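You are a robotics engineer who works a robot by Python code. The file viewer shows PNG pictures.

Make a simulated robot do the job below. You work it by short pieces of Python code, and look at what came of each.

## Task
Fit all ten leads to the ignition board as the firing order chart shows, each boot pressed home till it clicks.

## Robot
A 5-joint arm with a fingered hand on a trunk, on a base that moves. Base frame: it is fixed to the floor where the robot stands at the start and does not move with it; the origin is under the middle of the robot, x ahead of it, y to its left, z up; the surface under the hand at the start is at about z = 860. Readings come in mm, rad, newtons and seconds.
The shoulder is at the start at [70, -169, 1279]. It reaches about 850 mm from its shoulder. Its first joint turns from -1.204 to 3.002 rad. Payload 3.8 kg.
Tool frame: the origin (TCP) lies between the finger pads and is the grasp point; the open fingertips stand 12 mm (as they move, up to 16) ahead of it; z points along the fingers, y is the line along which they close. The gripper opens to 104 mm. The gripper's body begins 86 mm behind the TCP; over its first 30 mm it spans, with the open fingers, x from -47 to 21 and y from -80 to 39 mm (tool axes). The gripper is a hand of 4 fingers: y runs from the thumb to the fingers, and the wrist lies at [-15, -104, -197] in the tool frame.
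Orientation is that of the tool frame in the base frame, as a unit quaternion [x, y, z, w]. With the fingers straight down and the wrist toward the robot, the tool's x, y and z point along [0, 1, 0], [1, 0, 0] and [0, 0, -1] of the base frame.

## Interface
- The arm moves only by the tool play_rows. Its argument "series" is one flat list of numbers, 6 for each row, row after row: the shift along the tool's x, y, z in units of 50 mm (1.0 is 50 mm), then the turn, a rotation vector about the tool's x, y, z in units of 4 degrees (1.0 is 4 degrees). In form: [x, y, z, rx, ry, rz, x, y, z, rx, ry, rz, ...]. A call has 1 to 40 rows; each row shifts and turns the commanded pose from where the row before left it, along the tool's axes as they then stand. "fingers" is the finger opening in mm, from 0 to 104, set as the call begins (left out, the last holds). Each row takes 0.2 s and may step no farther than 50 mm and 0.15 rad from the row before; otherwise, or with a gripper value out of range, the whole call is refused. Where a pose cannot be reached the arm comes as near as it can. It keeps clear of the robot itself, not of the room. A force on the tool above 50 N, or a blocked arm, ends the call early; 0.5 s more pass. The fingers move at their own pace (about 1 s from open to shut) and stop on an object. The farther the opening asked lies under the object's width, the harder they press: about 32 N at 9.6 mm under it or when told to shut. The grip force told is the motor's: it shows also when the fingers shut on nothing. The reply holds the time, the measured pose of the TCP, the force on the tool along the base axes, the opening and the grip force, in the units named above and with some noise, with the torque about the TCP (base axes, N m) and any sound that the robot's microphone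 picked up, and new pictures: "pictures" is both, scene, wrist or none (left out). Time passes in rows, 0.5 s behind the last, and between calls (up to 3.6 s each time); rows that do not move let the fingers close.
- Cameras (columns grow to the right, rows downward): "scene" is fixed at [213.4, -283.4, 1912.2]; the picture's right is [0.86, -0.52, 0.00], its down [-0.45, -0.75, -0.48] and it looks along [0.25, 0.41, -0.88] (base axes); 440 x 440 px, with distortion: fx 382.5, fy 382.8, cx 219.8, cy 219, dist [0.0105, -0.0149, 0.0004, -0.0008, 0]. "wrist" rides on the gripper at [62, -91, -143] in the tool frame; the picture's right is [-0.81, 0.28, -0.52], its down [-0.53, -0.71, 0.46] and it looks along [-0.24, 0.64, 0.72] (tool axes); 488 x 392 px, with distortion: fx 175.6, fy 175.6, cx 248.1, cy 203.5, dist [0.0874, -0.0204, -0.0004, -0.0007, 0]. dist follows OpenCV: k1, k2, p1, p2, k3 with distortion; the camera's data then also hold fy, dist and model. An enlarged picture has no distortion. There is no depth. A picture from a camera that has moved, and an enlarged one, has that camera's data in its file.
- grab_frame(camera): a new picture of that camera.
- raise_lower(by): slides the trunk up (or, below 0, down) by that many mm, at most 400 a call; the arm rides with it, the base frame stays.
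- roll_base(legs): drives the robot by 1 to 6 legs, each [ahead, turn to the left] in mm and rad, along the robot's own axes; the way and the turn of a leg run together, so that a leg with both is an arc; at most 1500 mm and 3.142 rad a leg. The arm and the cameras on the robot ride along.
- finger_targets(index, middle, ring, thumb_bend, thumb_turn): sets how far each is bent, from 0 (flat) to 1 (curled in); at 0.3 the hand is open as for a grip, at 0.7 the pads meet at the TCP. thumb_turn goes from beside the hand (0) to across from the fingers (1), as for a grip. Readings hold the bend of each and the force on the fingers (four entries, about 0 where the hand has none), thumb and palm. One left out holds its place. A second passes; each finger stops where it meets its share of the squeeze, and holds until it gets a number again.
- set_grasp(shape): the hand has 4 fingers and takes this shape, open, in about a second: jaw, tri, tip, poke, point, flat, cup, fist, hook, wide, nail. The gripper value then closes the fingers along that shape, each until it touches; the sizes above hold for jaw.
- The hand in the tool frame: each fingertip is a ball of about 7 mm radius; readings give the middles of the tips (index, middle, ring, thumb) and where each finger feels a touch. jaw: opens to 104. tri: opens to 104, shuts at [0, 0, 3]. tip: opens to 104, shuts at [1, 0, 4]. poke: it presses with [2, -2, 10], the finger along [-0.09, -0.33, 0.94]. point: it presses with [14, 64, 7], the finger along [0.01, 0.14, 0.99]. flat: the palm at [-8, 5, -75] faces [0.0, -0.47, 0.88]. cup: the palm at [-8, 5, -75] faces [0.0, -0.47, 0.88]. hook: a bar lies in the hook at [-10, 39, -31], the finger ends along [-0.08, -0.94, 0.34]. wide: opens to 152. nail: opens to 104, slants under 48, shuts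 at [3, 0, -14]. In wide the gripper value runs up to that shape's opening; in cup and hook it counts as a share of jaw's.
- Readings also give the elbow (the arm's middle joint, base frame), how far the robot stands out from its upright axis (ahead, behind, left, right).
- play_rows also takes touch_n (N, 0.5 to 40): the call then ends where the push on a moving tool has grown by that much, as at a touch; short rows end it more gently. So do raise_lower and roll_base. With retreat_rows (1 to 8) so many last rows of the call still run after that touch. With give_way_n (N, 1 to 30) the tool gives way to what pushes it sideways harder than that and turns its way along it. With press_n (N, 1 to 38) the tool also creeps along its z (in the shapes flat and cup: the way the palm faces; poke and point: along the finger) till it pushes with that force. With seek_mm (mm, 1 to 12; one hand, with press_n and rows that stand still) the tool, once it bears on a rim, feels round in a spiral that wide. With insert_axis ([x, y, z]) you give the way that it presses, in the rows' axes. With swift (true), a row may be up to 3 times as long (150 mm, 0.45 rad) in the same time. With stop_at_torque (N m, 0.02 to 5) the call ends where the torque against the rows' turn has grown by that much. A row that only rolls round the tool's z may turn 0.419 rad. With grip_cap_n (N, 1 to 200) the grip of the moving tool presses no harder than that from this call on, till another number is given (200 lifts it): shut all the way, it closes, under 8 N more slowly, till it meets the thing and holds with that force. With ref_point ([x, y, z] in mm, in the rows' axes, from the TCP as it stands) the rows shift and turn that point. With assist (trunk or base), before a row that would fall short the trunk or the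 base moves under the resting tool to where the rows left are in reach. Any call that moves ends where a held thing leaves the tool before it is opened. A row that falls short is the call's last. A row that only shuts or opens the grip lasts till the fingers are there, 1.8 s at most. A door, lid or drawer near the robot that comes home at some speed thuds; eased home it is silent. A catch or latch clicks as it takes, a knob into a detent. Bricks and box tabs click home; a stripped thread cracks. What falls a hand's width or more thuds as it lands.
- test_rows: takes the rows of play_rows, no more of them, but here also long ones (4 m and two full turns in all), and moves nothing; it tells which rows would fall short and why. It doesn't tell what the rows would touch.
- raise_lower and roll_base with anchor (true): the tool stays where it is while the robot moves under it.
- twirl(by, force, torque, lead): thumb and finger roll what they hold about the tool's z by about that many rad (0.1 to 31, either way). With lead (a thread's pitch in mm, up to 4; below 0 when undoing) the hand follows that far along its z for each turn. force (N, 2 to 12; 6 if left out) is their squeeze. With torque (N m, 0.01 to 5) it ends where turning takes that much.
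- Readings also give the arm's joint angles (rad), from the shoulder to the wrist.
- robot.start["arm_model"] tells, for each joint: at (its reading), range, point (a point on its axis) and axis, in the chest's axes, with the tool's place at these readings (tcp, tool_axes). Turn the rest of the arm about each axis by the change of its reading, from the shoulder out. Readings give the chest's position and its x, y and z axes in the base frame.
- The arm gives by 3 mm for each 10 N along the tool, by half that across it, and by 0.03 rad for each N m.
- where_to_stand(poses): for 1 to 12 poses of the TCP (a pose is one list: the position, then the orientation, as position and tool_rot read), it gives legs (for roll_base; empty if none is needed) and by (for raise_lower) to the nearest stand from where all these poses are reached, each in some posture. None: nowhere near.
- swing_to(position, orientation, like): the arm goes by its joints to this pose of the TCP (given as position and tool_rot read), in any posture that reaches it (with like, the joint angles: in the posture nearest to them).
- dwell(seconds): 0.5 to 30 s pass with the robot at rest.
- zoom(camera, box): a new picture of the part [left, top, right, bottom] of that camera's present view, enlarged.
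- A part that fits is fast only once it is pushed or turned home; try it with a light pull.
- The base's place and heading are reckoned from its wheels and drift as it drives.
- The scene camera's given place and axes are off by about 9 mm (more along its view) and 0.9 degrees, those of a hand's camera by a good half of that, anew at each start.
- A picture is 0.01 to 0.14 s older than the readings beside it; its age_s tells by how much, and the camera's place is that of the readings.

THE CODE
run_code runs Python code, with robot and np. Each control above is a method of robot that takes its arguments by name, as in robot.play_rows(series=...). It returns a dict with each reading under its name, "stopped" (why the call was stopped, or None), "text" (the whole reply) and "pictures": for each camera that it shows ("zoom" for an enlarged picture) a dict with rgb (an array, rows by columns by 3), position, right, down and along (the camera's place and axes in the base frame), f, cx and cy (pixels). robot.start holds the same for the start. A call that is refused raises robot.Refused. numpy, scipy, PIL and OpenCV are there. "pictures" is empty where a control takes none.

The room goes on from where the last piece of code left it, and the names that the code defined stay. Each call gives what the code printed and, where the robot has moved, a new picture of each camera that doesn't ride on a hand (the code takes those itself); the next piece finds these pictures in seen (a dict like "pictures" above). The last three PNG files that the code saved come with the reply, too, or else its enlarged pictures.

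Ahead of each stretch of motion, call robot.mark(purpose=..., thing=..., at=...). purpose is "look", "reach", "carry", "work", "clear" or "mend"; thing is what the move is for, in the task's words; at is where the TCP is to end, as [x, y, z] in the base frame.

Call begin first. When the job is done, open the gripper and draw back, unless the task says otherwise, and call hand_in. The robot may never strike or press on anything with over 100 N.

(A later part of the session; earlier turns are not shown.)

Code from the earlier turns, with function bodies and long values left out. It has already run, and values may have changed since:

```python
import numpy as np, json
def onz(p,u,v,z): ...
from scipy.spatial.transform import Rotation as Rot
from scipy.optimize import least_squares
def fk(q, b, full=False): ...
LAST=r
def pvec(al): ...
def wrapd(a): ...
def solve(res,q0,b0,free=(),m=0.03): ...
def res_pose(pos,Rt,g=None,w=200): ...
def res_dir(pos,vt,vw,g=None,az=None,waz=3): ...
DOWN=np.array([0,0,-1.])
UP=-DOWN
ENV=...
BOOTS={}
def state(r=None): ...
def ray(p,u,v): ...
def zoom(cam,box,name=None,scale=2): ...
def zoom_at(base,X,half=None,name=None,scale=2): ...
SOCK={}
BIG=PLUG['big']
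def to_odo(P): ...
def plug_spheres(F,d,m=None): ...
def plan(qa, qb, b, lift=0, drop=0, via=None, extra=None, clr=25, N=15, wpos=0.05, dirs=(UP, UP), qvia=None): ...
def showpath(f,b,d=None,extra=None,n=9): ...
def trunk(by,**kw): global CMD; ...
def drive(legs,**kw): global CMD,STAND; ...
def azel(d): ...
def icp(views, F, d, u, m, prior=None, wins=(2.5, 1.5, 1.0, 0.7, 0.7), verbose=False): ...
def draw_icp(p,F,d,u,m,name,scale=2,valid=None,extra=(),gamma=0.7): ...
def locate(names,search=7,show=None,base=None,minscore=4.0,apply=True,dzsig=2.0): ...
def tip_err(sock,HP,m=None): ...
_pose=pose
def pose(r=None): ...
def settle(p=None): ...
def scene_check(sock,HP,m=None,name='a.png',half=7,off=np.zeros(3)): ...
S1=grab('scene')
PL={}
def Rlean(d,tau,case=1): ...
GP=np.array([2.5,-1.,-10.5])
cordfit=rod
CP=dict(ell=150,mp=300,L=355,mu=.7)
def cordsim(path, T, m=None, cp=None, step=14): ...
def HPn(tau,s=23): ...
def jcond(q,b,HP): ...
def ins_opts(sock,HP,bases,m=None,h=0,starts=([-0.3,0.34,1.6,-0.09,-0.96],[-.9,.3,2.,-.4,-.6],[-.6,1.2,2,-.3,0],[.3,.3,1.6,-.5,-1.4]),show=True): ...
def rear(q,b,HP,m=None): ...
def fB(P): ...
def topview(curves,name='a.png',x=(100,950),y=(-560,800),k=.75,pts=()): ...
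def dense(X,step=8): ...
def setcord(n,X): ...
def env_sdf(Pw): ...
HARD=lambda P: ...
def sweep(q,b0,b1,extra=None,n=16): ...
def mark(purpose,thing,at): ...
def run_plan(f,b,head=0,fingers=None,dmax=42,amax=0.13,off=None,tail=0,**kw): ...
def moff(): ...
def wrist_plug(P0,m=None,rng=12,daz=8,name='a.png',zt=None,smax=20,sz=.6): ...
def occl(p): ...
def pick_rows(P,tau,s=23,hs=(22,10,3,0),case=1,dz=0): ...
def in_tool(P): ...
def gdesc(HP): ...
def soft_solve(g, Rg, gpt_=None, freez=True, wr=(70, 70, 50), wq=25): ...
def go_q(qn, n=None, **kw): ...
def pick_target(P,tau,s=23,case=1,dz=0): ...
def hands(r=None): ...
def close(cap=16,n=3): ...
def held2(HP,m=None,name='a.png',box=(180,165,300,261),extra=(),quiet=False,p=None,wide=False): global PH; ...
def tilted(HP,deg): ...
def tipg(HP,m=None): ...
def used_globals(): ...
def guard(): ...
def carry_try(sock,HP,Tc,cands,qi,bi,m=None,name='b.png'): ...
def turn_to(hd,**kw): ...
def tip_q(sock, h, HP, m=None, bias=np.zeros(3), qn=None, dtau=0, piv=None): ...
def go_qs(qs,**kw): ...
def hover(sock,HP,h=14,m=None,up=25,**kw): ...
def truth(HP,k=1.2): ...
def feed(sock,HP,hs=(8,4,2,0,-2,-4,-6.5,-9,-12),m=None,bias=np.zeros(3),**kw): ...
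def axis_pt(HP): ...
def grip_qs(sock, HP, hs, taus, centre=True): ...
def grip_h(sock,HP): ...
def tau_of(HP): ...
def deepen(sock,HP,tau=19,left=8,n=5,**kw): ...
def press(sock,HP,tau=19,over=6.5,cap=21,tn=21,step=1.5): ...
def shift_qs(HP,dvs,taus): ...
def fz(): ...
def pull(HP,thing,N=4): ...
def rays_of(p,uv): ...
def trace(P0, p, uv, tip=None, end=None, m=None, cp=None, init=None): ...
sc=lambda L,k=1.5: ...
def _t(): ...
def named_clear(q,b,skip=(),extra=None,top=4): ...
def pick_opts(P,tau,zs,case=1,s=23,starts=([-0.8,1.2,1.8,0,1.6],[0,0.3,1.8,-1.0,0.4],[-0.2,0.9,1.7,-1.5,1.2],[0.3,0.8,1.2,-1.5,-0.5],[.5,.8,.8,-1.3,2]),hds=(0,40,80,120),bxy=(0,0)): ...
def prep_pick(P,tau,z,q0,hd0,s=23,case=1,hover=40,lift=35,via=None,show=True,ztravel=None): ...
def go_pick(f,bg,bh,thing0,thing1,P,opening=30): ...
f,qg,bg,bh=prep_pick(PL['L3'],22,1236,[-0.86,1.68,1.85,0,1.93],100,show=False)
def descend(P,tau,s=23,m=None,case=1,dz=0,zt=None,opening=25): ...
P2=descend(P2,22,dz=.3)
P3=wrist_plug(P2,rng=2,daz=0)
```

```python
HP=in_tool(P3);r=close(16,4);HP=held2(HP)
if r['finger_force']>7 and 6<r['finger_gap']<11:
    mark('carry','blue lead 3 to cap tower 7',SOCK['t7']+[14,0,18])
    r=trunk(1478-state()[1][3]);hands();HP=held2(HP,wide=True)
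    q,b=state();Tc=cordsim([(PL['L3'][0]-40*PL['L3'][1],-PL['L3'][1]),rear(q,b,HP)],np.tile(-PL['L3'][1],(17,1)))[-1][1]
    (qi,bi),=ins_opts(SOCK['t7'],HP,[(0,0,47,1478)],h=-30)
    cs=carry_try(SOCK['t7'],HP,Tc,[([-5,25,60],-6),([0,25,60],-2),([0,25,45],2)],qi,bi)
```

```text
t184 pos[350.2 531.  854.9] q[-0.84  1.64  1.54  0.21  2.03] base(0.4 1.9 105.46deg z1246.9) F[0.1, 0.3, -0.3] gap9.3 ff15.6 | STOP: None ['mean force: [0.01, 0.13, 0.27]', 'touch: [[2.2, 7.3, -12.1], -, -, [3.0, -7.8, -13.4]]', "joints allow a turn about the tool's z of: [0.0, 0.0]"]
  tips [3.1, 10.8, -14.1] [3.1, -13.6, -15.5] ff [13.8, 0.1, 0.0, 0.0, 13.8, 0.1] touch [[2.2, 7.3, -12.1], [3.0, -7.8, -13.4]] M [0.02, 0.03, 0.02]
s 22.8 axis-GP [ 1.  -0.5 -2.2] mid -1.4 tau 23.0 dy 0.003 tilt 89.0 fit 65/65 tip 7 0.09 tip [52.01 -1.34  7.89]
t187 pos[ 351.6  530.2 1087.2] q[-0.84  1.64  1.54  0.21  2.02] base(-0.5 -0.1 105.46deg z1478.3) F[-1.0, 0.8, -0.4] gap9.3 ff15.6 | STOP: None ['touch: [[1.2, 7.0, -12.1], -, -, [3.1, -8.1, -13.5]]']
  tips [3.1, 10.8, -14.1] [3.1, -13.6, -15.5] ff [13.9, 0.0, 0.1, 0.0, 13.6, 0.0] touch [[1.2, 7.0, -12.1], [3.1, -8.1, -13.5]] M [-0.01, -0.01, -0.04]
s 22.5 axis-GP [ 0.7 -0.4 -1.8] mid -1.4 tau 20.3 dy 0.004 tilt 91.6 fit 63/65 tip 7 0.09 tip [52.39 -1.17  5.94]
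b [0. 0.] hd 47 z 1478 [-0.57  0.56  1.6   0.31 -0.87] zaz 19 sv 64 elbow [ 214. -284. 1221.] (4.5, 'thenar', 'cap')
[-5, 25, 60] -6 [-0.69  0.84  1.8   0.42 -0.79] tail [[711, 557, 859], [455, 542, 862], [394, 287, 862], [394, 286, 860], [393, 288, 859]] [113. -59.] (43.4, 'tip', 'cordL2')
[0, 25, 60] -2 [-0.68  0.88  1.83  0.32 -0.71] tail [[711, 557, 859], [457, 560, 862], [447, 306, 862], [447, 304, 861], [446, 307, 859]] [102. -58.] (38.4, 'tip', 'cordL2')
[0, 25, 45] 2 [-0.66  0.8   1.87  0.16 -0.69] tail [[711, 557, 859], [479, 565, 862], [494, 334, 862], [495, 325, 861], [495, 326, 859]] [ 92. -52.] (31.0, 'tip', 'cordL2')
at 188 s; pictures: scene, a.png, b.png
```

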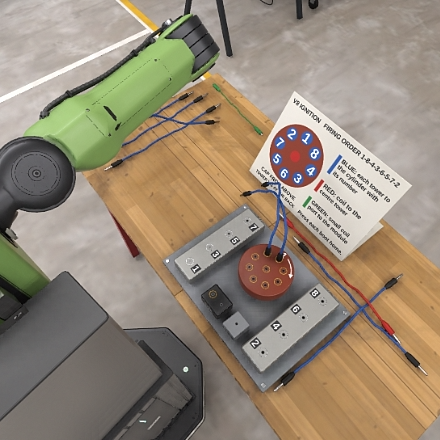

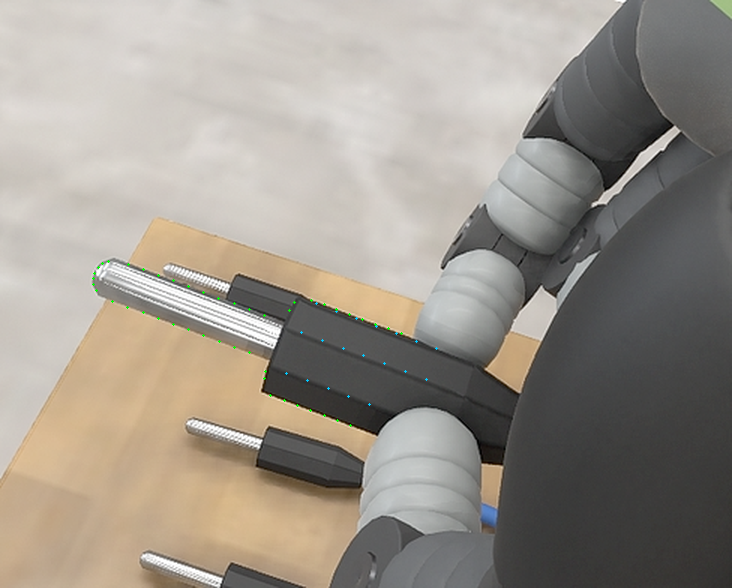

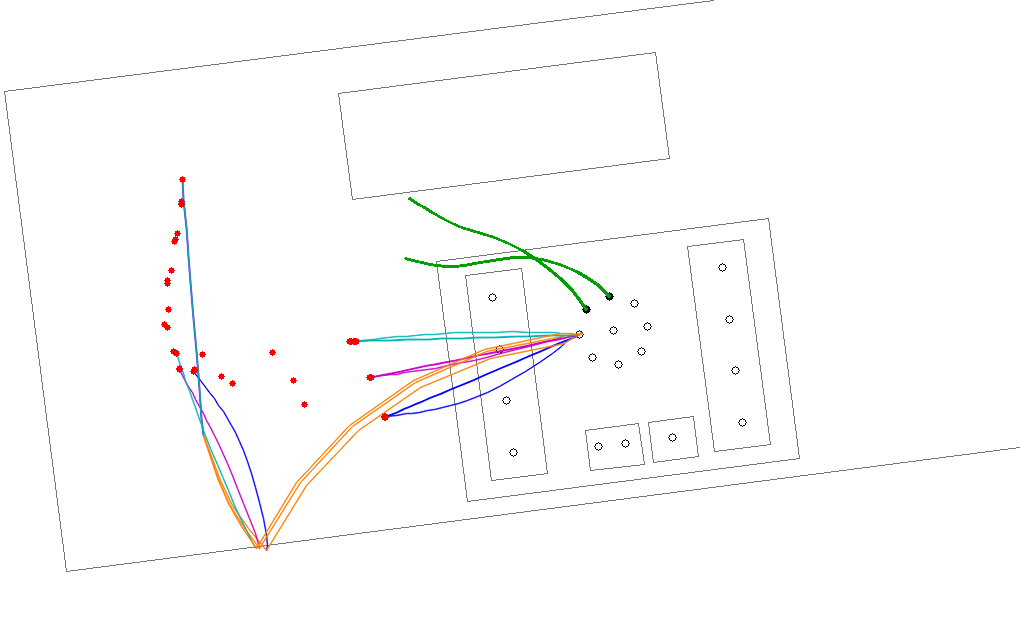

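```python
qc,f,_=cs[1];q,b=state()
r=run_plan(f,b,dmax=30,amax=.11,off=moff());hands()
HP=held2(HP,wide=True,name=None)
print(sweep(state()[0],state()[1],bi,plug_spheres(HP[0],HP[1])))
r=turn_to(46.4,touch_n=10);hands()
HP=held2(HP,wide=True)
locate(['t7','t5','t6','tc','c7','c5','c3'],show='b.png')
```

```text
t192 pos[ 219.2  468.5 1057.9] q[-0.68  0.88  1.83  0.33 -0.71] base(-0.3 1.3 105.46deg z1479.8) F[0.3, 0.2, 0.0] gap9.2 ff16.1 | STOP: None ['touch: [[3.5, 7.4, -12.3], -, -, [3.2, -9.5, -13.7]]', "joints allow a turn about the tool's z of: [0.0, 0.0]"]
   rows 21 err [ 2.59  1.61 -0.86] [-0.11  0.23  0.26]
  tips [3.1, 10.8, -14.1] [3.3, -13.3, -16.0] ff [13.7, 0.0, 0.0, 0.0, 13.6, 0.0] touch [[3.5, 7.4, -12.3], [3.2, -9.5, -13.7]] M [-0.03, 0.04, 0.02]
s 23.6 axis-GP [ 0.2  0.5 -0.7] mid -1.2 tau 16.6 dy 0.038 tilt 3.0 fit 66/66 tip 7 0.08 tip [54.    1.58  4.18]
((37.7, 'tip', 'cordL2'), np.float64(1.0))
t201 pos[ 512.7   56.4 1058. ] q[-0.68  0.88  1.82  0.34 -0.72] base(-0.6 1.3 46.77deg z1479.4) F[-0.1, -0.5, -0.6] gap8.8 ff15.8 | STOP: None ['touch: [[1.6, 5.5, -10.7], -, -, [2.8, -8.1, -13.0]]']
  tips [3.2, 11.3, -12.7] [2.3, -14.3, -15.0] ff [15.9, 0.0, 0.0, 0.1, 15.3, 0.0] touch [[1.6, 5.5, -10.7], [2.8, -8.1, -13.0]] M [-0.01, -0.01, -0.01]
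s 23.2 axis-GP [ 0.4 -0.3 -1.5] mid -1.5 tau 16.2 dy -0.020 tilt 2.3 fit 64/69 tip 7 0.09 tip [53.97 -2.29  2.92]
locate: shift [0.43 4.52 0.12] turn 0.47 {'t7': 0.09, 't5': 0.07, 't6': 0.1, 'tc': 0.06, 'c7': 0.11, 'c5': 0.06, 'c3': 0.14}
at 201 s; pictures: scene, a.png, b.png
```

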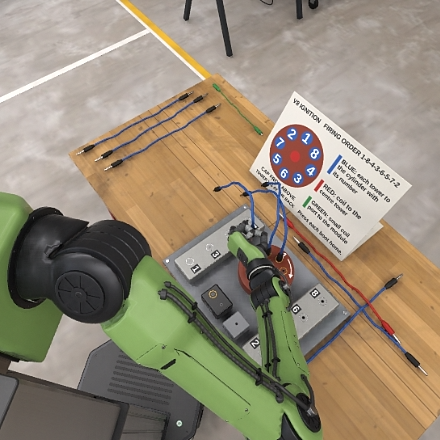

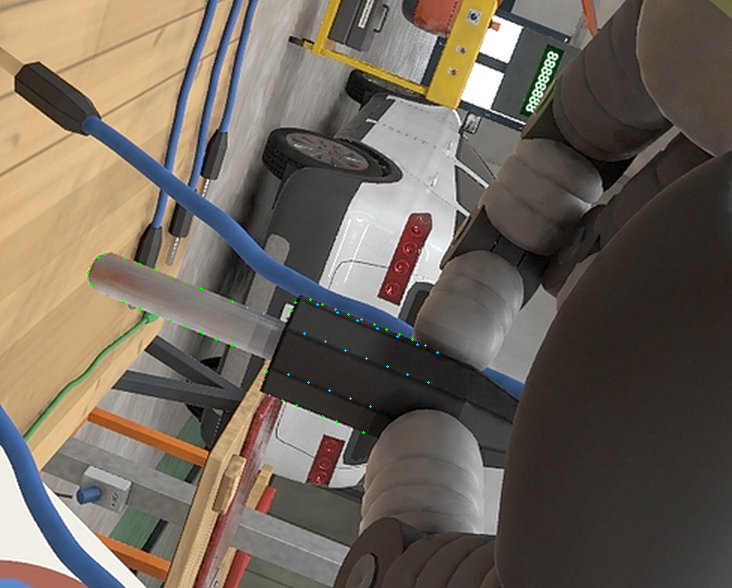

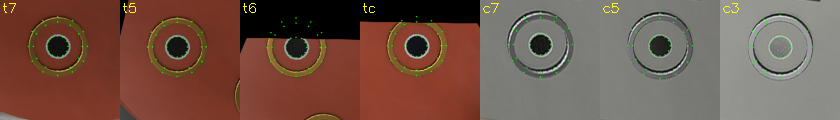

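```python
def over(sock,HP,m=None,h=12,up=20,**kw):
    r=hover(sock,truth(HP),h,m,up,**kw);hands();H=held2(HP,m,wide=True,box=(165,155,285,251),extra=[sock]);print('tip-socket',tip_err(sock,truth(H),m))
    scene_check(sock,truth(H),m,name='b.png');return H
HP=over(SOCK['t7'],HP)
```

```text
(((12.2, 'plug', 'cap'), np.float64(1.0)), np.float64(0.46))
t203 pos[ 513.9   25.5 1010.6] q[-0.65  0.72  1.64  0.47 -0.82] base(-0.6 1.3 46.80deg z1479.5) F[0.1, 0.1, -0.4] gap8.9 ff16.2 | STOP: None ['touch: [[2.2, 6.0, -11.0], -, -, [2.9, -9.7, -13.5]]', "joints allow a turn about the tool's z of: [0.0, 0.0]"]
   rows 5 err [ 2.88 -3.58 -1.41] [-0.07 -0.22 -0.24]
  tips [3.2, 11.3, -12.7] [2.3, -14.3, -15.0] ff [15.9, 0.0, 0.0, 0.1, 15.4, 0.0] touch [[2.2, 6.0, -11.0], [2.9, -9.7, -13.5]] M [-0.02, 0.03, -0.01]
s 23.2 axis-GP [ 0.5 -0.4 -1.6] mid -1.5 tau 16.5 dy -0.015 tilt 0.4 fit 64/68 tip 7 0.08 tip [53.99 -2.21  3.  ]
tip-socket [ 1.16 -0.4  12.2 ]
px per mm [[6.3, -3.5], [-4.1, -6.0], [0.6, -3.0]]
at 203 s; pictures: scene, a.png, b.png
```

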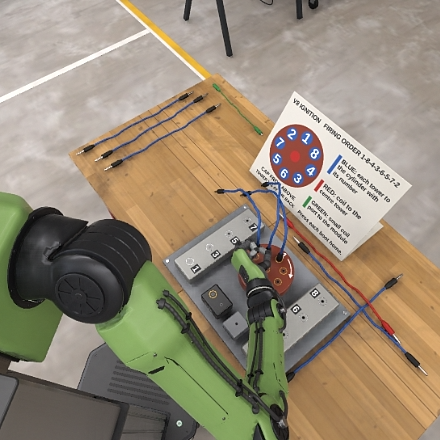

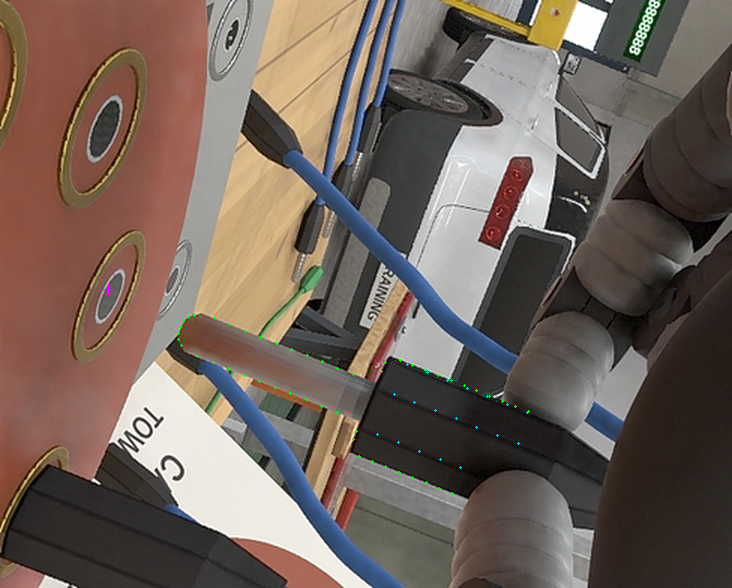

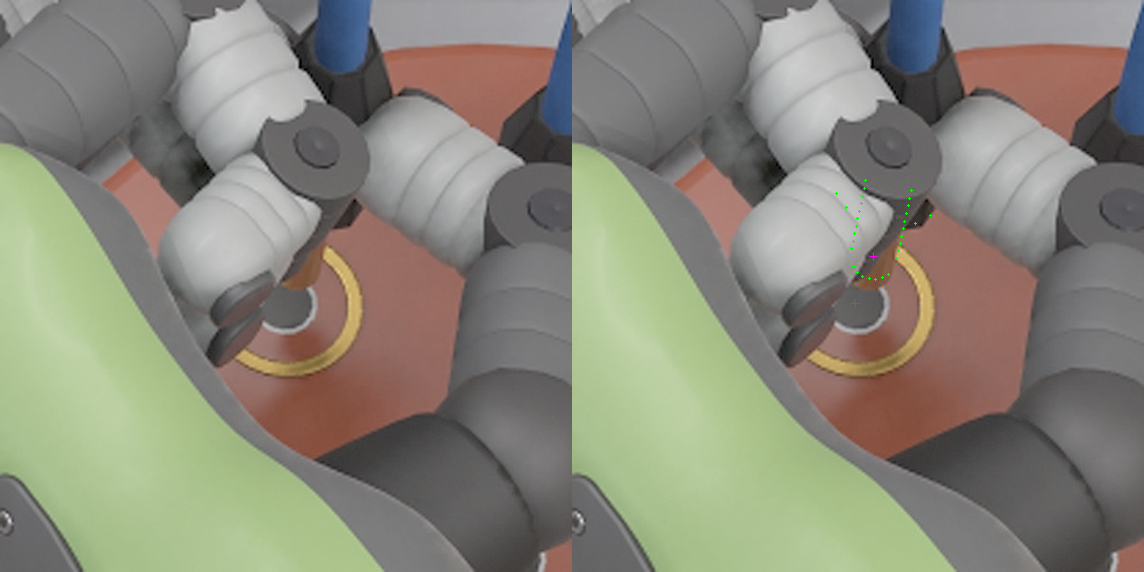

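```python
def side_fix(sock,k=1.7):
    t,R=_pose(LAST);F=fz();M=np.array(LAST['moment']);r_=(t-to_odo(sock)+[0,0,11])/1000;MP=M+np.cross(r_,F)
    dF=np.array([-MP[1],MP[0],0])/.05;dv=np.clip(-dF/k,-2.5,2.5);print('  moment at pin',MP[:2].round(2),'shift',dv[:2].round(1));return dv
def hand_tau(): v=pose()[1].T@DOWN;return np.degrees(np.arctan2(v[2],v[0]))
def sway():
    a=state()[1][2]+np.radians(42);return np.array([.13*np.cos(a),.13*np.sin(a),.5])
def deepen(sock,HP,tau=20,left=7,n=5,m=None,**kw):
    c,s=axis_pt(HP);h0=grip_h(sock,HP)[2];t0=hand_tau();dv=side_fix(sock)*.6;D=np.array([0,0,s+left-h0])-sway()*3
    qs=shift_qs(HP,[dv*min(1,2*u)+D*u for u in np.arange(1,n+1)/n],np.linspace(t0,max(tau,t0),n+1)[1:])
    print('clear',named_clear(qs[-1],state()[1],(),None,3));r=go_qs(qs,**kw);hands();settle();print('grip pt',grip_h(sock,HP),'s %.1f'%s);return r
def press(sock,HP,N=19,cap=21,step=1.6,left=None):
    c,s=axis_pt(HP);left=grip_h(sock,HP)[2]-s if left is None else left;dv=side_fix(sock);F0=fz()[2];D=np.array([0,0,-left])-sway()*(N-F0);n=int(np.ceil(-D[2]/step));t0=hand_tau()
    qs=shift_qs(HP,[dv*min(1,3*u)+D*u for u in np.arange(1,n+1)/n],[t0]*n)
    r=go_qs(qs,touch_n=float(N+5-F0),fingers=0,grip_cap_n=cap);hands();settle();print('grip pt',grip_h(sock,HP),'s %.1f'%s);side_fix(sock);return r
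def snapped(r): return any('heard' in l and('snap' in l or 'click' in l) for l in r['text'].split('\n'))
mark('work','blue lead 3 into cap tower 7',SOCK['t7']+[14,0,18])
r=feed(SOCK['t7'],HP)
if r['stopped'] is None:
    r=deepen(SOCK['t7'],HP,touch_n=10)
z=zoom('wrist',(195,180,295,260),'a.png',1.2)
```

```text
clear (19.1, 'thenar', 'cap')
t205 pos[513.   27.6 987.8] q[-0.61  0.62  1.59  0.43 -0.87] base(0.2 -0.0 46.80deg z1477.7) F[0.1, -0.3, 3.5] gap8.9 ff16.0 | STOP: None ['touch: [[0.6, 6.3, -10.9], -, -, [3.1, -9.1, -13.5]]', "joints allow a turn about the tool's z of: [0.0, 0.0]"]
   rows 9 err [ 2.52 -1.36  0.06] [-0.36 -0.12 -0.09]
  tips [3.2, 11.3, -12.7] [2.3, -14.3, -15.0] ff [16.0, 0.2, 0.1, 0.1, 16.2, 0.1] touch [[0.6, 6.3, -10.9], [3.1, -9.1, -13.5]] M [-0.06, 0.02, -0.04]
tip-socket [ -0.94   0.34 -11.22]
  moment at pin [-0.02 -0.  ] shift [-0.   0.2]
clear [(9, 'thenar', 'cap'), (17, 'tip', 'boott2'), (23, 'tip', 'cordL2')]
t207 pos[514.2  28.3 979.8] q[-0.6   0.6   1.61  0.36 -0.84] base(0.1 -0.8 46.80deg z1477.8) F[1.3, -4.1, 4.0] gap9.7 ff15.8 | STOP: stopped in row 5: the force on the tool changed by as much as was asked; the commanded pose now lies on the row's line, as far along as the tool got ['touch: [[2.3, 5.4, -11.7], -, -, [1.0, -8.4, -13.1]]', "joints allow a turn about the tool's z of: [0.0, 0.0]", "stopped in row 5: the force on the tool changed by as much as was asked; the commanded pose now lies on the row's line, as far along as the tool got"]
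   rows 5 err [3.51 0.23 6.02] [-1.19 -0.59 -0.12]
  tips [4.1, 9.9, -13.7] [0.7, -13.6, -15.9] ff [14.4, 0.0, 0.0, 0.0, 18.6, 0.0] touch [[2.3, 5.4, -11.7], [1.0, -8.4, -13.1]] M [-0.02, 0.07, 0.04]
grip pt [-0.49  1.86 32.85] s 23.2
at 207 s; pictures: scene, a.png
```

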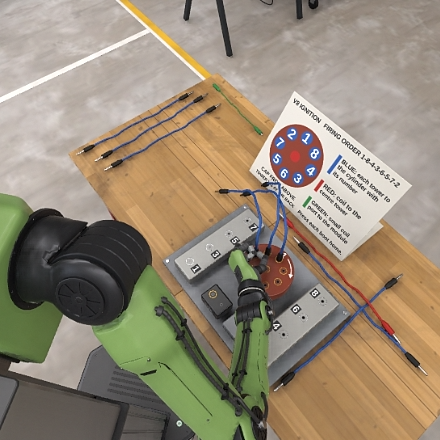

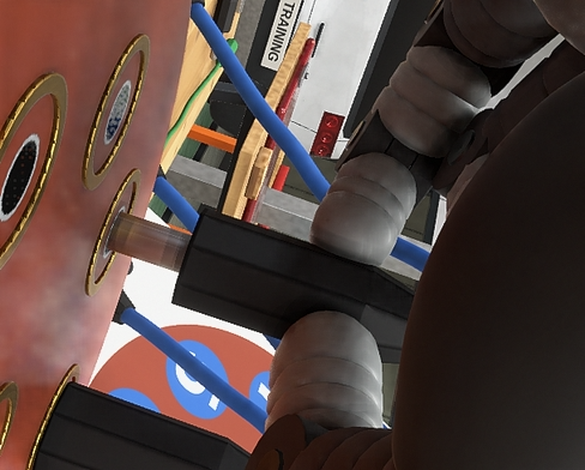

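```python
def brief(r):
    q,b=state(r);s='t%.0f pos%s q%s b(%.1f %.1f %.2f z%.1f) F%s gap%.1f ff%.1f'%(r['time_s'],np.round(r['position'],1),q,b[0],b[1],np.degrees(b[2]),b[3],r['wrist_force'],r['finger_gap'],r['finger_force'])
    known=('time_s','position','tool_rot','wrist_force','moment','finger_gap','finger_force','shape','bend','finger forces','fingertips','joint angles','elbow','trunk travel','robot x, y','stands out','chest','touch','joints allow','stopped in')
    ex=[l for l in r['text'].split('\n') if not l.startswith(known)]
    print(s,'| STOP: '+r['stopped'][:70] if r['stopped'] else '',ex if ex else '')
r=press(SOCK['t7'],HP)
z=zoom('wrist',(195,180,295,260),'a.png',1.2)
```

```text
moment at pin [0.19 0.09] shift [ 1.  -2.3]
t210 pos[514.9  26.5 974.7] q[-0.58  0.58  1.57  0.39 -0.84] b(-1.8 -0.4 46.80 z1477.4) F[0.7, -5.7, 8.6] gap9.3 ff20.6 | STOP: stopped in row 10: the force on the tool changed by as much as was ask 
   rows 11 err [-0.47  2.8  12.01] [-1.68 -0.62  0.41]
  tips [4.1, 9.9, -13.7] [-0.1, -14.3, -14.7] ff [18.7, 0.0, 0.1, 0.0, 25.2, 0.1] touch [[4.5, 5.8, -11.2], [0.7, -8.8, -13.0]] M [-0.01, 0.11, 0.12]
grip pt [-0.16  1.09 29.42] s 23.2
  moment at pin [0.27 0.05] shift [ 0.6 -2.5]
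at 210 s; pictures: scene, a.png
```

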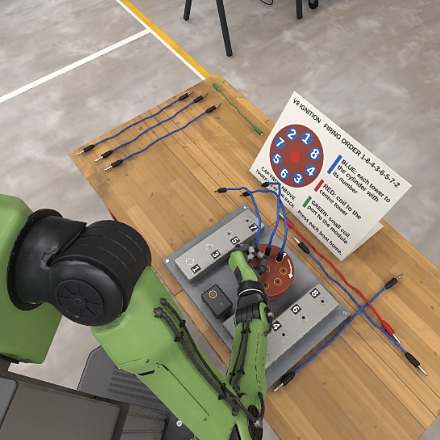

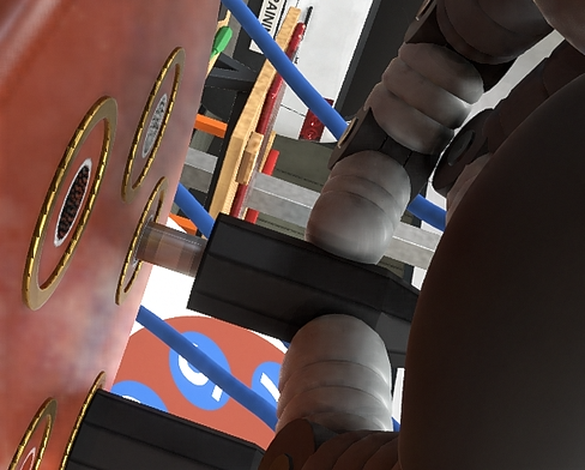

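```python
def step(sock,HP,dv,dtau=0,n=3,still=2,**kw):
    t0=hand_tau();qs=shift_qs(HP,[np.array(dv,float)*u for u in np.arange(1,n+1)/n],t0+dtau*np.arange(1,n+1)/n)
    r=go_qs(qs+[qs[-1]]*still,**kw);hands();settle();print('  grip pt',grip_h(sock,HP));side_fix(sock);return r
r=step(SOCK['t7'],HP,[.7,-4,-2])
z=zoom('wrist',(195,180,295,260),'a.png',1.2)
```

```text
t211 pos[515.   26.1 974.5] q[-0.58  0.58  1.57  0.41 -0.84] b(-1.3 0.5 46.83 z1478.2) F[-0.5, -1.7, 9.9] gap9.2 ff21.2  ['mean force: [-1.01, -1.35, 9.47]']
   rows 5 err [-0.59  3.57  1.8 ] [-0.09 -0.02  0.09]
  tips [4.2, 10.7, -13.9] [-1.4, -12.8, -15.2] ff [20.0, 0.1, 0.1, 0.1, 20.9, 0.0] touch [[4.1, 7.0, -11.4], [0.1, -8.6, -13.2]] M [-0.01, 0.14, -0.01]
  grip pt [ 0.07  0.82 27.87]
  moment at pin [0.1 0. ] shift [ 0.1 -1.2]
at 211 s; pictures: scene, a.png
```

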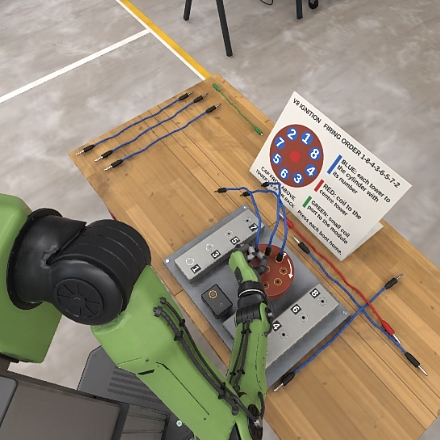

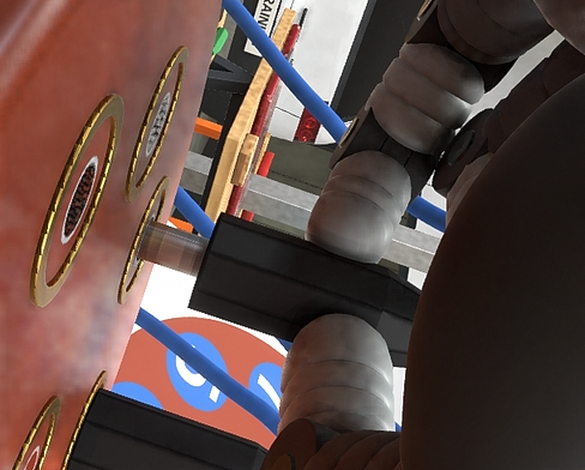

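```python
r=step(SOCK['t7'],HP,[.2,-3.2,-6],n=4)
z=zoom('wrist',(195,180,295,260),'a.png',1.2)
```

```text
t212 pos[514.6  24.2 969. ] q[-0.57  0.57  1.54  0.43 -0.84] b(-1.5 0.4 46.82 z1477.1) F[-1.8, 3.0, 10.8] gap8.9 ff20.8  ['mean force: [-2.39, 3.17, 10.38]']
   rows 6 err [-1.23  4.97  2.3 ] [-0.16  0.01  0.33]
  tips [4.2, 10.7, -13.9] [-0.9, -12.7, -16.1] ff [22.0, 0.0, 0.1, 0.0, 18.3, 0.1] touch [[4.3, 7.1, -10.6], [1.0, -7.5, -13.3]] M [0.04, 0.16, -0.04]
  grip pt [ 0.9  -0.09 24.61]
  moment at pin [-0.02 -0.02] shift [-0.2  0.2]
at 212 s; pictures: scene, a.png
```

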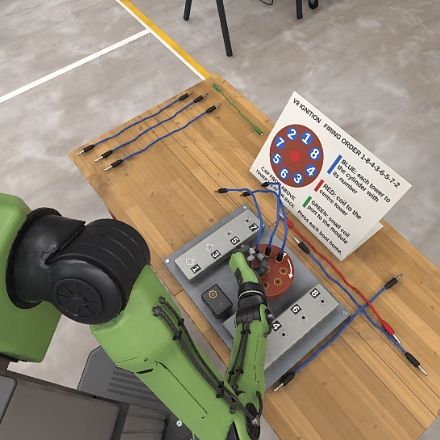

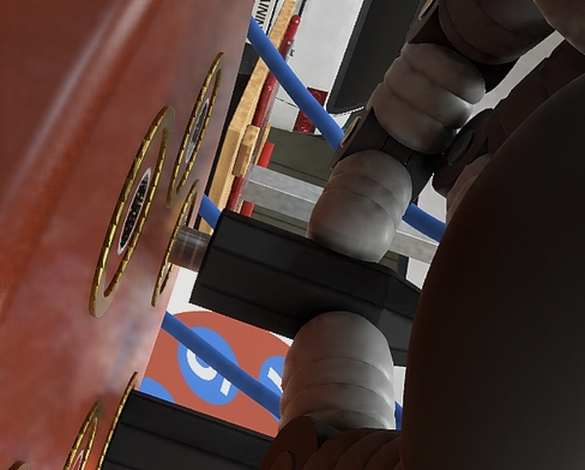

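```python
r=step(SOCK['t7'],HP,[-.3,-1,-8],n=5)
z=zoom('wrist',(195,180,295,260),'a.png',1.2)
```

```text
t214 pos[514.7  25.5 964.2] q[-0.56  0.55  1.52  0.43 -0.86] b(-2.3 0.8 46.79 z1478.7) F[-0.7, 0.6, 18.7] gap8.9 ff20.8  ['mean force: [-0.82, 0.37, 17.94]', 'heard: snap']
   rows 7 err [-0.91  7.46  5.5 ] [-0.33 -0.1   0.53]
  tips [4.2, 10.7, -13.9] [-0.9, -12.7, -16.1] ff [21.5, 0.1, 0.0, 0.0, 20.1, 0.0] touch [[3.8, 6.8, -11.1], [-1.0, -7.7, -13.1]] M [0.06, 0.21, -0.05]
  grip pt [ 0.12  0.04 18.01]
  moment at pin [0.15 0.01] shift [ 0.1 -1.8]
at 214 s; pictures: scene, a.png
```

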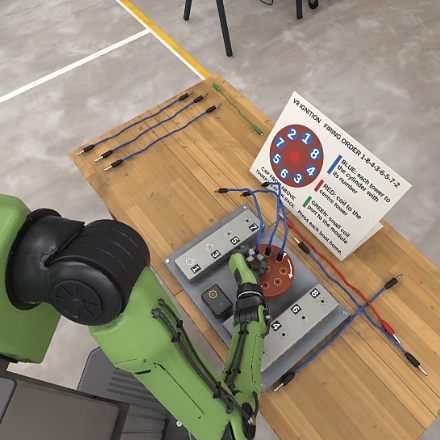

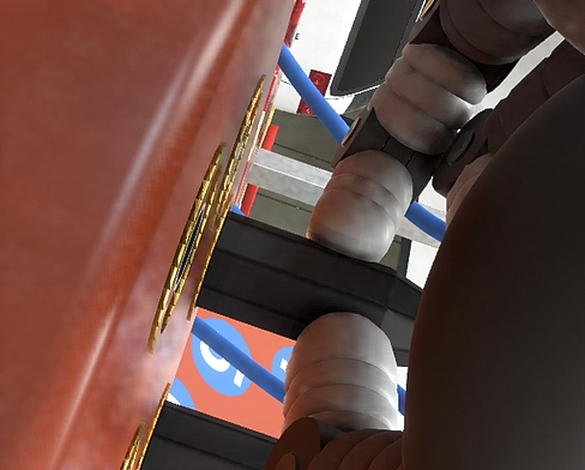

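```python
def yhand(): y=pose()[1][:,1]*[1,1,0];return y/np.linalg.norm(y)
def pull(HP,thing,N=4):
    t,R=pose();tau=hand_tau();F=fz();k=(F[2]+N)*(np.array([0,0,.49])+.22*yhand())+F*[.5,.5,0]
    qs=shift_qs(HP,[k*s for s in(.35,.7,.9,1)],[tau]*4);mark('work','light pull on '+thing,t+[0,0,2])
    r=go_qs(qs+[qs[-1]]*2);t1,_=settle();print('moved',t1-t);return r
r=pull(HP,'the boot in cap tower 7');BOOTS['t7']=SOCK['t7']
z=zoom('wrist',(195,180,295,260),'a.png',1)
pz=zoom('scene',(205,170,295,260),'b.png',2)
```

```text
t215 pos[514.4  25.2 964.8] q[-0.57  0.56  1.55  0.41 -0.86] b(1.6 1.6 46.81 z1477.4) F[-2.7, 2.5, -5.5] gap8.2 ff20.3  ['mean force: [-1.11, 2.71, -5.17]']
   rows 6 err [ 0.86  2.21 -4.65] [ 0.57  0.21 -0.25]
moved [ 0.11 -0.12  1.92]
at 215 s; pictures: scene, a.png, b.png
```

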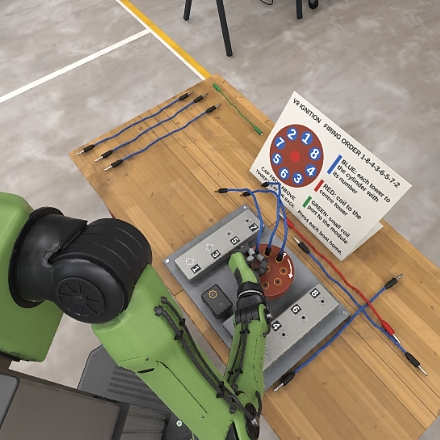

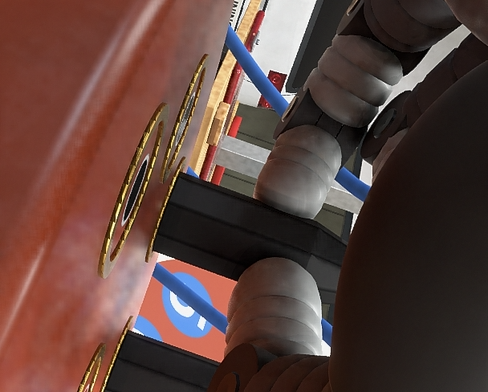

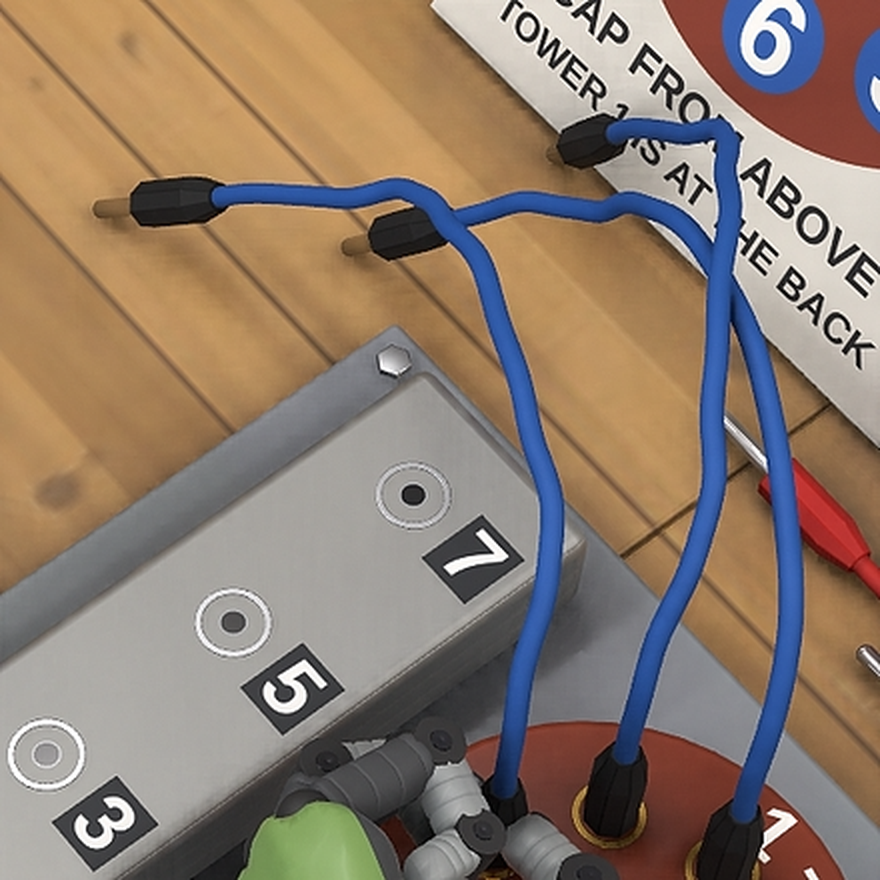

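```python
def stand_prior(m,zt,sz=.4): return lambda F,d,u:np.r_[(F[2]+(m['pin']-m['rp'])*d[2]-zt-m['rp'])/sz]
def stand_plug(p,tip,rear_,m=None,zt=None,name='a.png',half=14):
    m=m or BIG;zt=ENV['table'] if zt is None else zt;T=onz(p,*tip,zt+m['rp']);o,v=ray(p,*rear_);v=v/np.linalg.norm(v);Lp=m['pin']-m['rp']+m['L']
    k=(T-o)@v;h2=Lp**2-((T-o)@(T-o)-k*k);Rr=o+v*(k-np.sqrt(max(h2,0)));d=(T-Rr)/np.linalg.norm(T-Rr);F=T-d*(m['pin']-m['rp'])
    pz_=zoom_at(S1,F,half);best=None;u0=np.cross(d,UP);u0/=np.linalg.norm(u0)
    for rl in(0,15,30):
        o_=icp([(pz_,None)],F,d,Rot.from_rotvec(d*np.radians(rl)).apply(u0),m,stand_prior(m,zt),(2,1.3,.9,.7))
        if best is None or o_[3]['n']-60*o_[3]['rms']>best[3]['n']-60*best[3]['rms']: best=o_
    F,d,u,inf=best;draw_icp(pz_,F,d,u,m,name,1.3);print('face',F,'az %.1f el %.1f'%tuple(azel(d)),'fit %d/%d %.2f'%(inf['n'],inf['of'],inf['rms']));return F,d,u
PL['L3t']=stand_plug(pz,sc([104,208],2),sc([218,196],2))
tip3=PL['L3t'][0]+27*PL['L3t'][1]
X3,T3=trace(SOCK['t7']+[0,0,40],pz,sc([(507,795),(520,680),(548,590),(550,500),(520,400),(490,280),(455,225),(400,192),(330,200),(218,196)],2),tip=tip3);setcord('L3',X3)
print(X3[::2].round().astype(int).tolist())
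def tail_opts(P,bases,taus=(20,),s=23,m=None,starts=([-0.3,0.34,1.6,-0.09,-0.96],[-.6,.6,1.6,.3,0],[0,0,1.3,0,-.8],[-.6,1.2,1.5,-1,1.2]),show=True):
    F,d,u=P;out=[]
    for bb in bases:
        b=np.array([bb[0],bb[1],np.radians(bb[2]),bb[3]])
        for tau in taus:
            got=[]
            for q0 in starts:
                q,_,e=solve(res_dir(F-d*s,pvec(90-tau),d,g=GP),q0,b,m=.05)
                if e<1 and all(np.abs(q-g).max()>.1 for g in got):
                    got.append(q);t,R,pts,ax=fk(q,b,True);out.append((q,b));y=R[:,1];ro=np.degrees(np.arctan2(y@np.cross(d,u),y@u));ro=(ro+22.5)%45-22.5
                    if show: print(len(out)-1,bb,'tau',tau,q,'z',np.round(azel(R[:,2])),'roll %.0f'%ro,'elbow',pts[2].round(),named_clear(q,b,(),None,3))
    return out
to=tail_opts(PL['L3t'],[(0,0,hd,z) for z in(1478,1400) for hd in(47,56,65,75)])
for z in(1478,1400):
  for hd in(40,47,52,58):
    for q_,b_ in ins_opts(SOCK['c7'],HPn(18),[(0,0,hd,z)],h=-30): print('     ',named_clear(q_,b_,(),None,4))
```

```text
face [551.51 296.12 881.98] az 115.2 el -45.2 fit 79/88 0.10
top 1058 end dir [ 81. -59.] rms 5.0
[[503, 27, 987], [519, 44, 1024], [538, 75, 1048], [551, 117, 1058], [550, 160, 1051], [542, 197, 1028], [536, 228, 996], [536, 254, 961], [538, 278, 923], [541, 298, 889]]
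0 (0, 0, 47, 1478) tau 20 [ 0.31  0.07  0.46  0.76 -0.54] z [ 22. -32.] roll 21 elbow [ 277.   16. 1164.] [(-28, 'fore', 'bankL'), (-8, 'palm', 'cordL3'), (-2, 'cam', 'plate')]
1 (0, 0, 47, 1400) tau 20 [ 0.06  0.09  1.15  0.33 -0.52] z [ 23. -31.] roll 20 elbow [ 229.  -47. 1065.] [(-31, 'fore', 'bankL'), (-9, 'palm', 'cordL3'), (-5, 'cam', 'plate')]
2 (0, 0, 56, 1400) tau 20 [ 0.03  0.26  0.97  0.72 -0.42] z [ 34. -20.] roll 4 elbow [ 275.  -54. 1073.] [(-67, 'fore', 'bankL'), (-36, 'cam', 'table'), (-30, 'cam', 'plate')]
3 (0, 0, 65, 1400) tau 20 [ 0.09  0.39  0.59  1.2  -0.4 ] z [ 44. -10.] roll -11 elbow [ 325.  -12. 1090.] [(-72, 'cuff', 'bankL'), (-55, 'wrist', 'plate'), (-38, 'wrist', 'table')]
4 (0, 0, 75, 1400) tau 20 [ 0.44  0.51  0.99 -1.73  0.76] z [-126.  -52.] roll -14 elbow [ 381.  129. 1144.] [(-6, 'tip', 'cordL3'), (17, 'tip', 'table'), (31, 'curl', 'cordL1')]
b [0. 0.] hd 40 z 1478 [-0.12  0.11  1.36  0.08 -1.26] zaz 1 sv 72 elbow [ 179. -121. 1140.] (2.8, 'thenar', 'bankL')
      [(3, 'thenar', 'bankL'), (31, 'cam', 'coil'), (33, 'cam', 'cap'), (33, 'cam', 'plate')]
b [0. 0.] hd 47 z 1478 [-0.21  0.26  1.39  0.14 -1.11] zaz 8 sv 69 elbow [ 210. -153. 1151.] (2.8, 'thenar', 'bankL')
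      [(3, 'thenar', 'bankL'), (12, 'cam', 'cap'), (32, 'cam', 'coil'), (33, 'cam', 'plate')]
b [0. 0.] hd 52 z 1478 [-0.28  0.38  1.39  0.21 -1.  ] zaz 14 sv 65 elbow [ 240. -172. 1167.] (-5.9, 'cam', 'cap')
      [(-6, 'cam', 'cap'), (3, 'thenar', 'bankL'), (20, 'cuff', 'boott7'), (23, 'cuff', 'cordL3')]
b [0. 0.] hd 58 z 1478 [-0.37  0.51  1.34  0.36 -0.89] zaz 23 sv 61 elbow [ 280. -185. 1191.] (-32.9, 'cam', 'cap')
      [(-33, 'cam', 'cap'), (1, 'cuff', 'boott7'), (3, 'thenar', 'bankL'), (4, 'cuff', 'cordL3')]
b [0. 0.] hd 40 z 1400 [-0.19  0.15  1.7  -0.19 -1.23] zaz 1 sv 76 elbow [ 169. -146. 1065.] (2.8, 'thenar', 'bankL')
      [(3, 'thenar', 'bankL'), (31, 'cam', 'coil'), (32, 'cam', 'cap'), (33, 'cam', 'plate')]
b [0. 0.] hd 47 z 1400 [-0.3   0.37  1.73 -0.11 -1.02] zaz 10 sv 69 elbow [ 217. -194. 1088.] (2.8, 'thenar', 'bankL')
      [(3, 'thenar', 'bankL'), (7, 'cam', 'cap'), (29, 'cuff', 'boott7'), (33, 'cam', 'coil')]
b [0. 0.] hd 52 z 1400 [-0.39  0.54  1.71  0.03 -0.86] zaz 19 sv 61 elbow [ 264. -223. 1120.] (-18.7, 'cam', 'cap')
      [(-19, 'cam', 'cap'), (3, 'thenar', 'bankL'), (11, 'cuff', 'boott7'), (14, 'cuff', 'cordL3')]
b [0. 0.] hd 58 z 1400 [-0.52  0.76  1.61  0.32 -0.71] zaz 34 sv 58 elbow [ 329. -235. 1172.] (-37.1, 'cam', 'cap')
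      [(-37, 'cam', 'cap'), (-18, 'cuff', 'boott7'), (-17, 'cuff', 'cordL3'), (3, 'thenar', 'bankL')]
at 215 s; pictures: a.png
```

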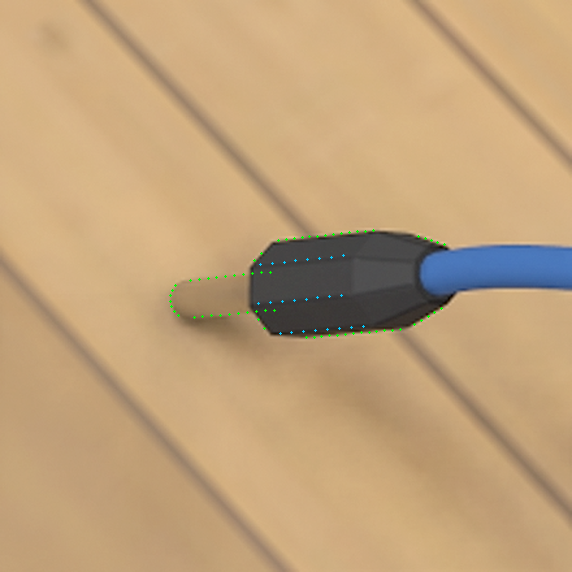

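```python
def Rtail(d,tau,rho,case=1):
    # rho: turn about the plug's axis, from the grasp whose pinch is level
    R=Rlean(d,tau,case);return Rot.from_rotvec(-np.array(d)*np.radians(rho)).as_matrix()@R
def tail_scan(P,rhos,zs,tau=20,s=23,starts=([-0.3,0.34,1.6,-0.09,-0.96],[-.6,1.2,1.5,-1,1.2],[0,.3,1.3,-.8,.4],[.3,.3,.8,-.8,.4]),hds=(20,70),bxy=None,minc=-15,case=1):
    F,d,u=P;out=[];bxy=state()[1][:2] if bxy is None else bxy
    for rho in rhos:
        Rg=Rtail(d,tau,rho,case);y=Rg[:,1];ro=(np.degrees(np.arctan2(y@np.cross(d,u),y@u))+22.5)%45-22.5;print('rho',rho,'z',np.round(azel(Rg[:,2])),'roll %.0f'%ro)
        for z in zs:
            got=[]
            for hd in hds:
                for q0 in starts:
                    q_,b_,e=solve(res_pose(to_odo(F-d*s),Rg,GP),q0,[*bxy,np.radians(hd),z],[2],m=.06)
                    if e<6 and all(np.abs(q_-x).max()>.15 for x in got):
                        got.append(q_);c=named_clear(q_,b_,('tip',),None,3)
                        if c[0][0]>minc: out.append((q_,b_,rho));print('  ',len(out)-1,'z',z,'hd %.0f'%wrapd(np.degrees(b_[2])),q_,'e%.0f'%e,'sv %.0f'%jc2(q_,b_),c)
    return out
def jc2(q,b):
    t0,R0_=fk(q,b);v=R0_.T@DOWN
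    def f(q): t,R=fk(q,b);return np.r_[t+R@GP,150*(R@v)[:2]]
    J=np.c_[[(f(q+e*1e-4)-f(q))/1e-4 for e in np.eye(5)]].T;return np.linalg.svd(J)[1][-1]
to=tail_scan(PL['L3t'],(-15,0,15,30,45),(1478,1400,1320))
```

```text
rho -15 z [-96. -62.] roll 11
   0 z 1478 hd 85 [ 0.05  0.6   1.13 -1.34  0.95] e0 sv 2 [(5, 'thumb', 'cordL3'), (32, 'curl', 'cordL1'), (32, 'finger', 'table')]
   1 z 1400 hd 79 [ 0.09  0.62  1.41 -1.6   0.85] e0 sv 7 [(5, 'thumb', 'cordL3'), (32, 'curl', 'cordL1'), (32, 'finger', 'table')]
   2 z 1320 hd 75 [ 0.18  0.63  1.61 -1.83  0.74] e0 sv 17 [(5, 'thumb', 'cordL3'), (32, 'curl', 'cordL1'), (32, 'finger', 'table')]
rho 0 z [-65. -65.] roll -4
   3 z 1478 hd 96 [-0.36  0.76  1.32 -1.19  1.29] e0 sv 20 [(8, 'curl', 'cordL3'), (38, 'curl', 'cordL1'), (41, 'finger', 'table')]
   4 z 1400 hd 86 [-0.24  0.78  1.6  -1.43  1.08] e0 sv 4 [(8, 'curl', 'cordL3'), (38, 'curl', 'cordL1'), (41, 'finger', 'table')]
   5 z 1320 hd 79 [-0.09  0.77  1.8  -1.66  0.88] e0 sv 26 [(8, 'curl', 'cordL3'), (38, 'curl', 'cordL1'), (41, 'finger', 'table')]
rho 15 z [-34. -62.] roll -19
   6 z 1478 hd 170 [-0.93  0.25  0.28 -0.26  2.36] e6 sv 11 [(3, 'curl', 'cordL3'), (39, 'thumb', 'table'), (44, 'curl', 'cordL1')]
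   7 z 1400 hd 107 [-0.99  1.09  1.68 -1.23  1.92] e0 sv 41 [(3, 'curl', 'cordL3'), (38, 'thumb', 'table'), (43, 'curl', 'cordL1')]
   8 z 1320 hd 88 [-0.56  1.09  1.93 -1.46  1.37] e0 sv 2 [(3, 'curl', 'cordL3'), (38, 'thumb', 'table'), (43, 'curl', 'cordL1')]
rho 30 z [-10. -55.] roll 11
rho 45 z [  6. -45.] roll -4
   9 z 1400 hd 22 [ 0.24 -0.34  1.01  0.02 -0.88] e1 sv 65 [(-10, 'palm', 'cordL3'), (20, 'wrist', 'bankL'), (21, 'thumb', 'table')]
at 215 s; pictures: none, as the robot has not moved
```

```python
def trace(P0,p,uv,plug=None,end=None,m=None,cp=None):
    m=m or BIG;cp=cp or CP
    if plug is not None: end=(plug[0]-m['L']*plug[1],plug[1])
    X,T=cordfit(P0,UP,cp['ell'],cp['mp'],L=cp['L'],N=16,end=end,m=m);o,D=rays_of(p,uv);D/=np.linalg.norm(D,axis=1)[:,None]
    N=16;ds=cp['L']/N;seg=np.r_[np.full(N,ds),m['L']/2,m['L']/2,m['pin']]
    def nodes(x):
        T=x.reshape(-1,3);T=np.vstack([T/np.linalg.norm(T,axis=1)[:,None],end[1]]);return T,P0+np.cumsum(np.vstack([T[:N],T[N],T[N],T[N]])*seg[:,None],0)
    x=T[:N].ravel()
    for it in range(4):
        V=nodes(x)[1][:N]-o;cr=np.linalg.norm(np.cross(V[:,None],D[None]),axis=2);j=cr.argmin(1);w=((j>0)&(j<len(D)-1))*1.
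        def f(x):
            T,X=nodes(x);return np.r_[25*np.diff(np.vstack([UP,T]),axis=0).ravel(),(np.cross(X[:N]-o,D[j])*w[:,None]).ravel()*.5,(X[N-1]-end[0])*2,np.linalg.norm(x.reshape(-1,3),axis=1)-1]
        x=least_squares(f,x,max_nfev=25).x
    T,X=nodes(x);print('top %.0f'%X[:,2].max(),'rms %.1f'%np.sqrt((cr.min(1)**2*w).sum()/w.sum()));return np.vstack([P0,X]),T
X3,T3=trace(SOCK['t7']+[0,0,40],pz,sc([(507,795),(520,680),(548,590),(550,500),(520,400),(490,280),(455,225),(400,192),(330,200),(218,196)],2),plug=PL['L3t']);setcord('L3',X3[:-3])
print(X3[::2].round().astype(int).tolist())
to=tail_scan(PL['L3t'],(40,45,50),(1478,1440,1400),starts=([0.24,-.34,1.,0,-.88],),hds=(25,),minc=-40)
for z,hd in((1478,30),(1440,27),(1400,22),(1400,30)):
    for q_,b_ in ins_opts(SOCK['c7'],HPn(18),[(0,0,hd,z)],h=-30): print('     ',named_clear(q_,b_,(),None,4))
```

```text
top 1054 rms 1.5
[[503, 27, 987], [516, 40, 1027], [537, 71, 1050], [556, 111, 1053], [569, 150, 1037], [576, 184, 1010], [577, 214, 977], [572, 242, 943], [563, 271, 910], [551, 296, 882]]
rho 40 z [  1. -49.] roll 1
rho 45 z [  6. -45.] roll -4
   0 z 1440 hd 20 [ 0.36 -0.33  0.67  0.25 -0.87] e0 sv 45 [(6, 'curl', 'cordL3'), (20, 'wrist', 'bankL'), (21, 'thumb', 'table')]
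   1 z 1400 hd 22 [ 0.24 -0.34  1.01  0.02 -0.88] e1 sv 65 [(6, 'curl', 'cordL3'), (20, 'wrist', 'bankL'), (21, 'thumb', 'table')]
rho 50 z [ 11. -42.] roll -9
   2 z 1478 hd 29 [ 0.49 -0.19  0.27  0.59 -0.72] e0 sv 8 [(6, 'curl', 'cordL3'), (9, 'fore', 'bankL'), (19, 'thumb', 'table')]
   3 z 1440 hd 31 [ 0.25 -0.18  0.87  0.23 -0.73] e0 sv 55 [(6, 'curl', 'cordL3'), (9, 'fore', 'bankL'), (19, 'thumb', 'table')]
   4 z 1400 hd 31 [ 0.18 -0.2   1.13  0.05 -0.75] e0 sv 68 [(6, 'curl', 'cordL3'), (9, 'fore', 'bankL'), (19, 'thumb', 'table')]
b [0. 0.] hd 30 z 1478 [-0.02 -0.08  1.26  0.08 -1.46] zaz -7 sv 71 elbow [ 151.  -76. 1139.] (-11.8, 'cam', 'bankL')
      [(-12, 'cam', 'bankL'), (33, 'cam', 'plate'), (34, 'curl', 'cordL3'), (41, 'tip', 'cordL1')]
b [0. 0.] hd 27 z 1440 [-0.04 -0.16  1.41 -0.05 -1.54] zaz -9 sv 75 elbow [ 130.  -65. 1104.] (-12.2, 'cam', 'bankL')
      [(-12, 'cam', 'bankL'), (33, 'cam', 'plate'), (33, 'curl', 'cordL3'), (40, 'tip', 'cordL1')]
b [0. 0.] hd 22 z 1400 [-0.04 -0.28  1.52 -0.17 -1.67] zaz -13 sv 74 elbow [ 108.  -36. 1073.] (-12.2, 'cam', 'bankL')
      [(-12, 'cam', 'bankL'), (31, 'curl', 'cordL3'), (33, 'cam', 'plate'), (38, 'tip', 'cordL1')]
b [0. 0.] hd 30 z 1400 [-0.09 -0.11  1.62 -0.21 -1.49] zaz -7 sv 78 elbow [ 126.  -80. 1061.] (-11.9, 'cam', 'bankL')
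      [(-12, 'cam', 'bankL'), (33, 'cam', 'plate'), (34, 'curl', 'cordL3'), (41, 'tip', 'cordL1')]
at 215 s; pictures: none, as the robot has not moved
```

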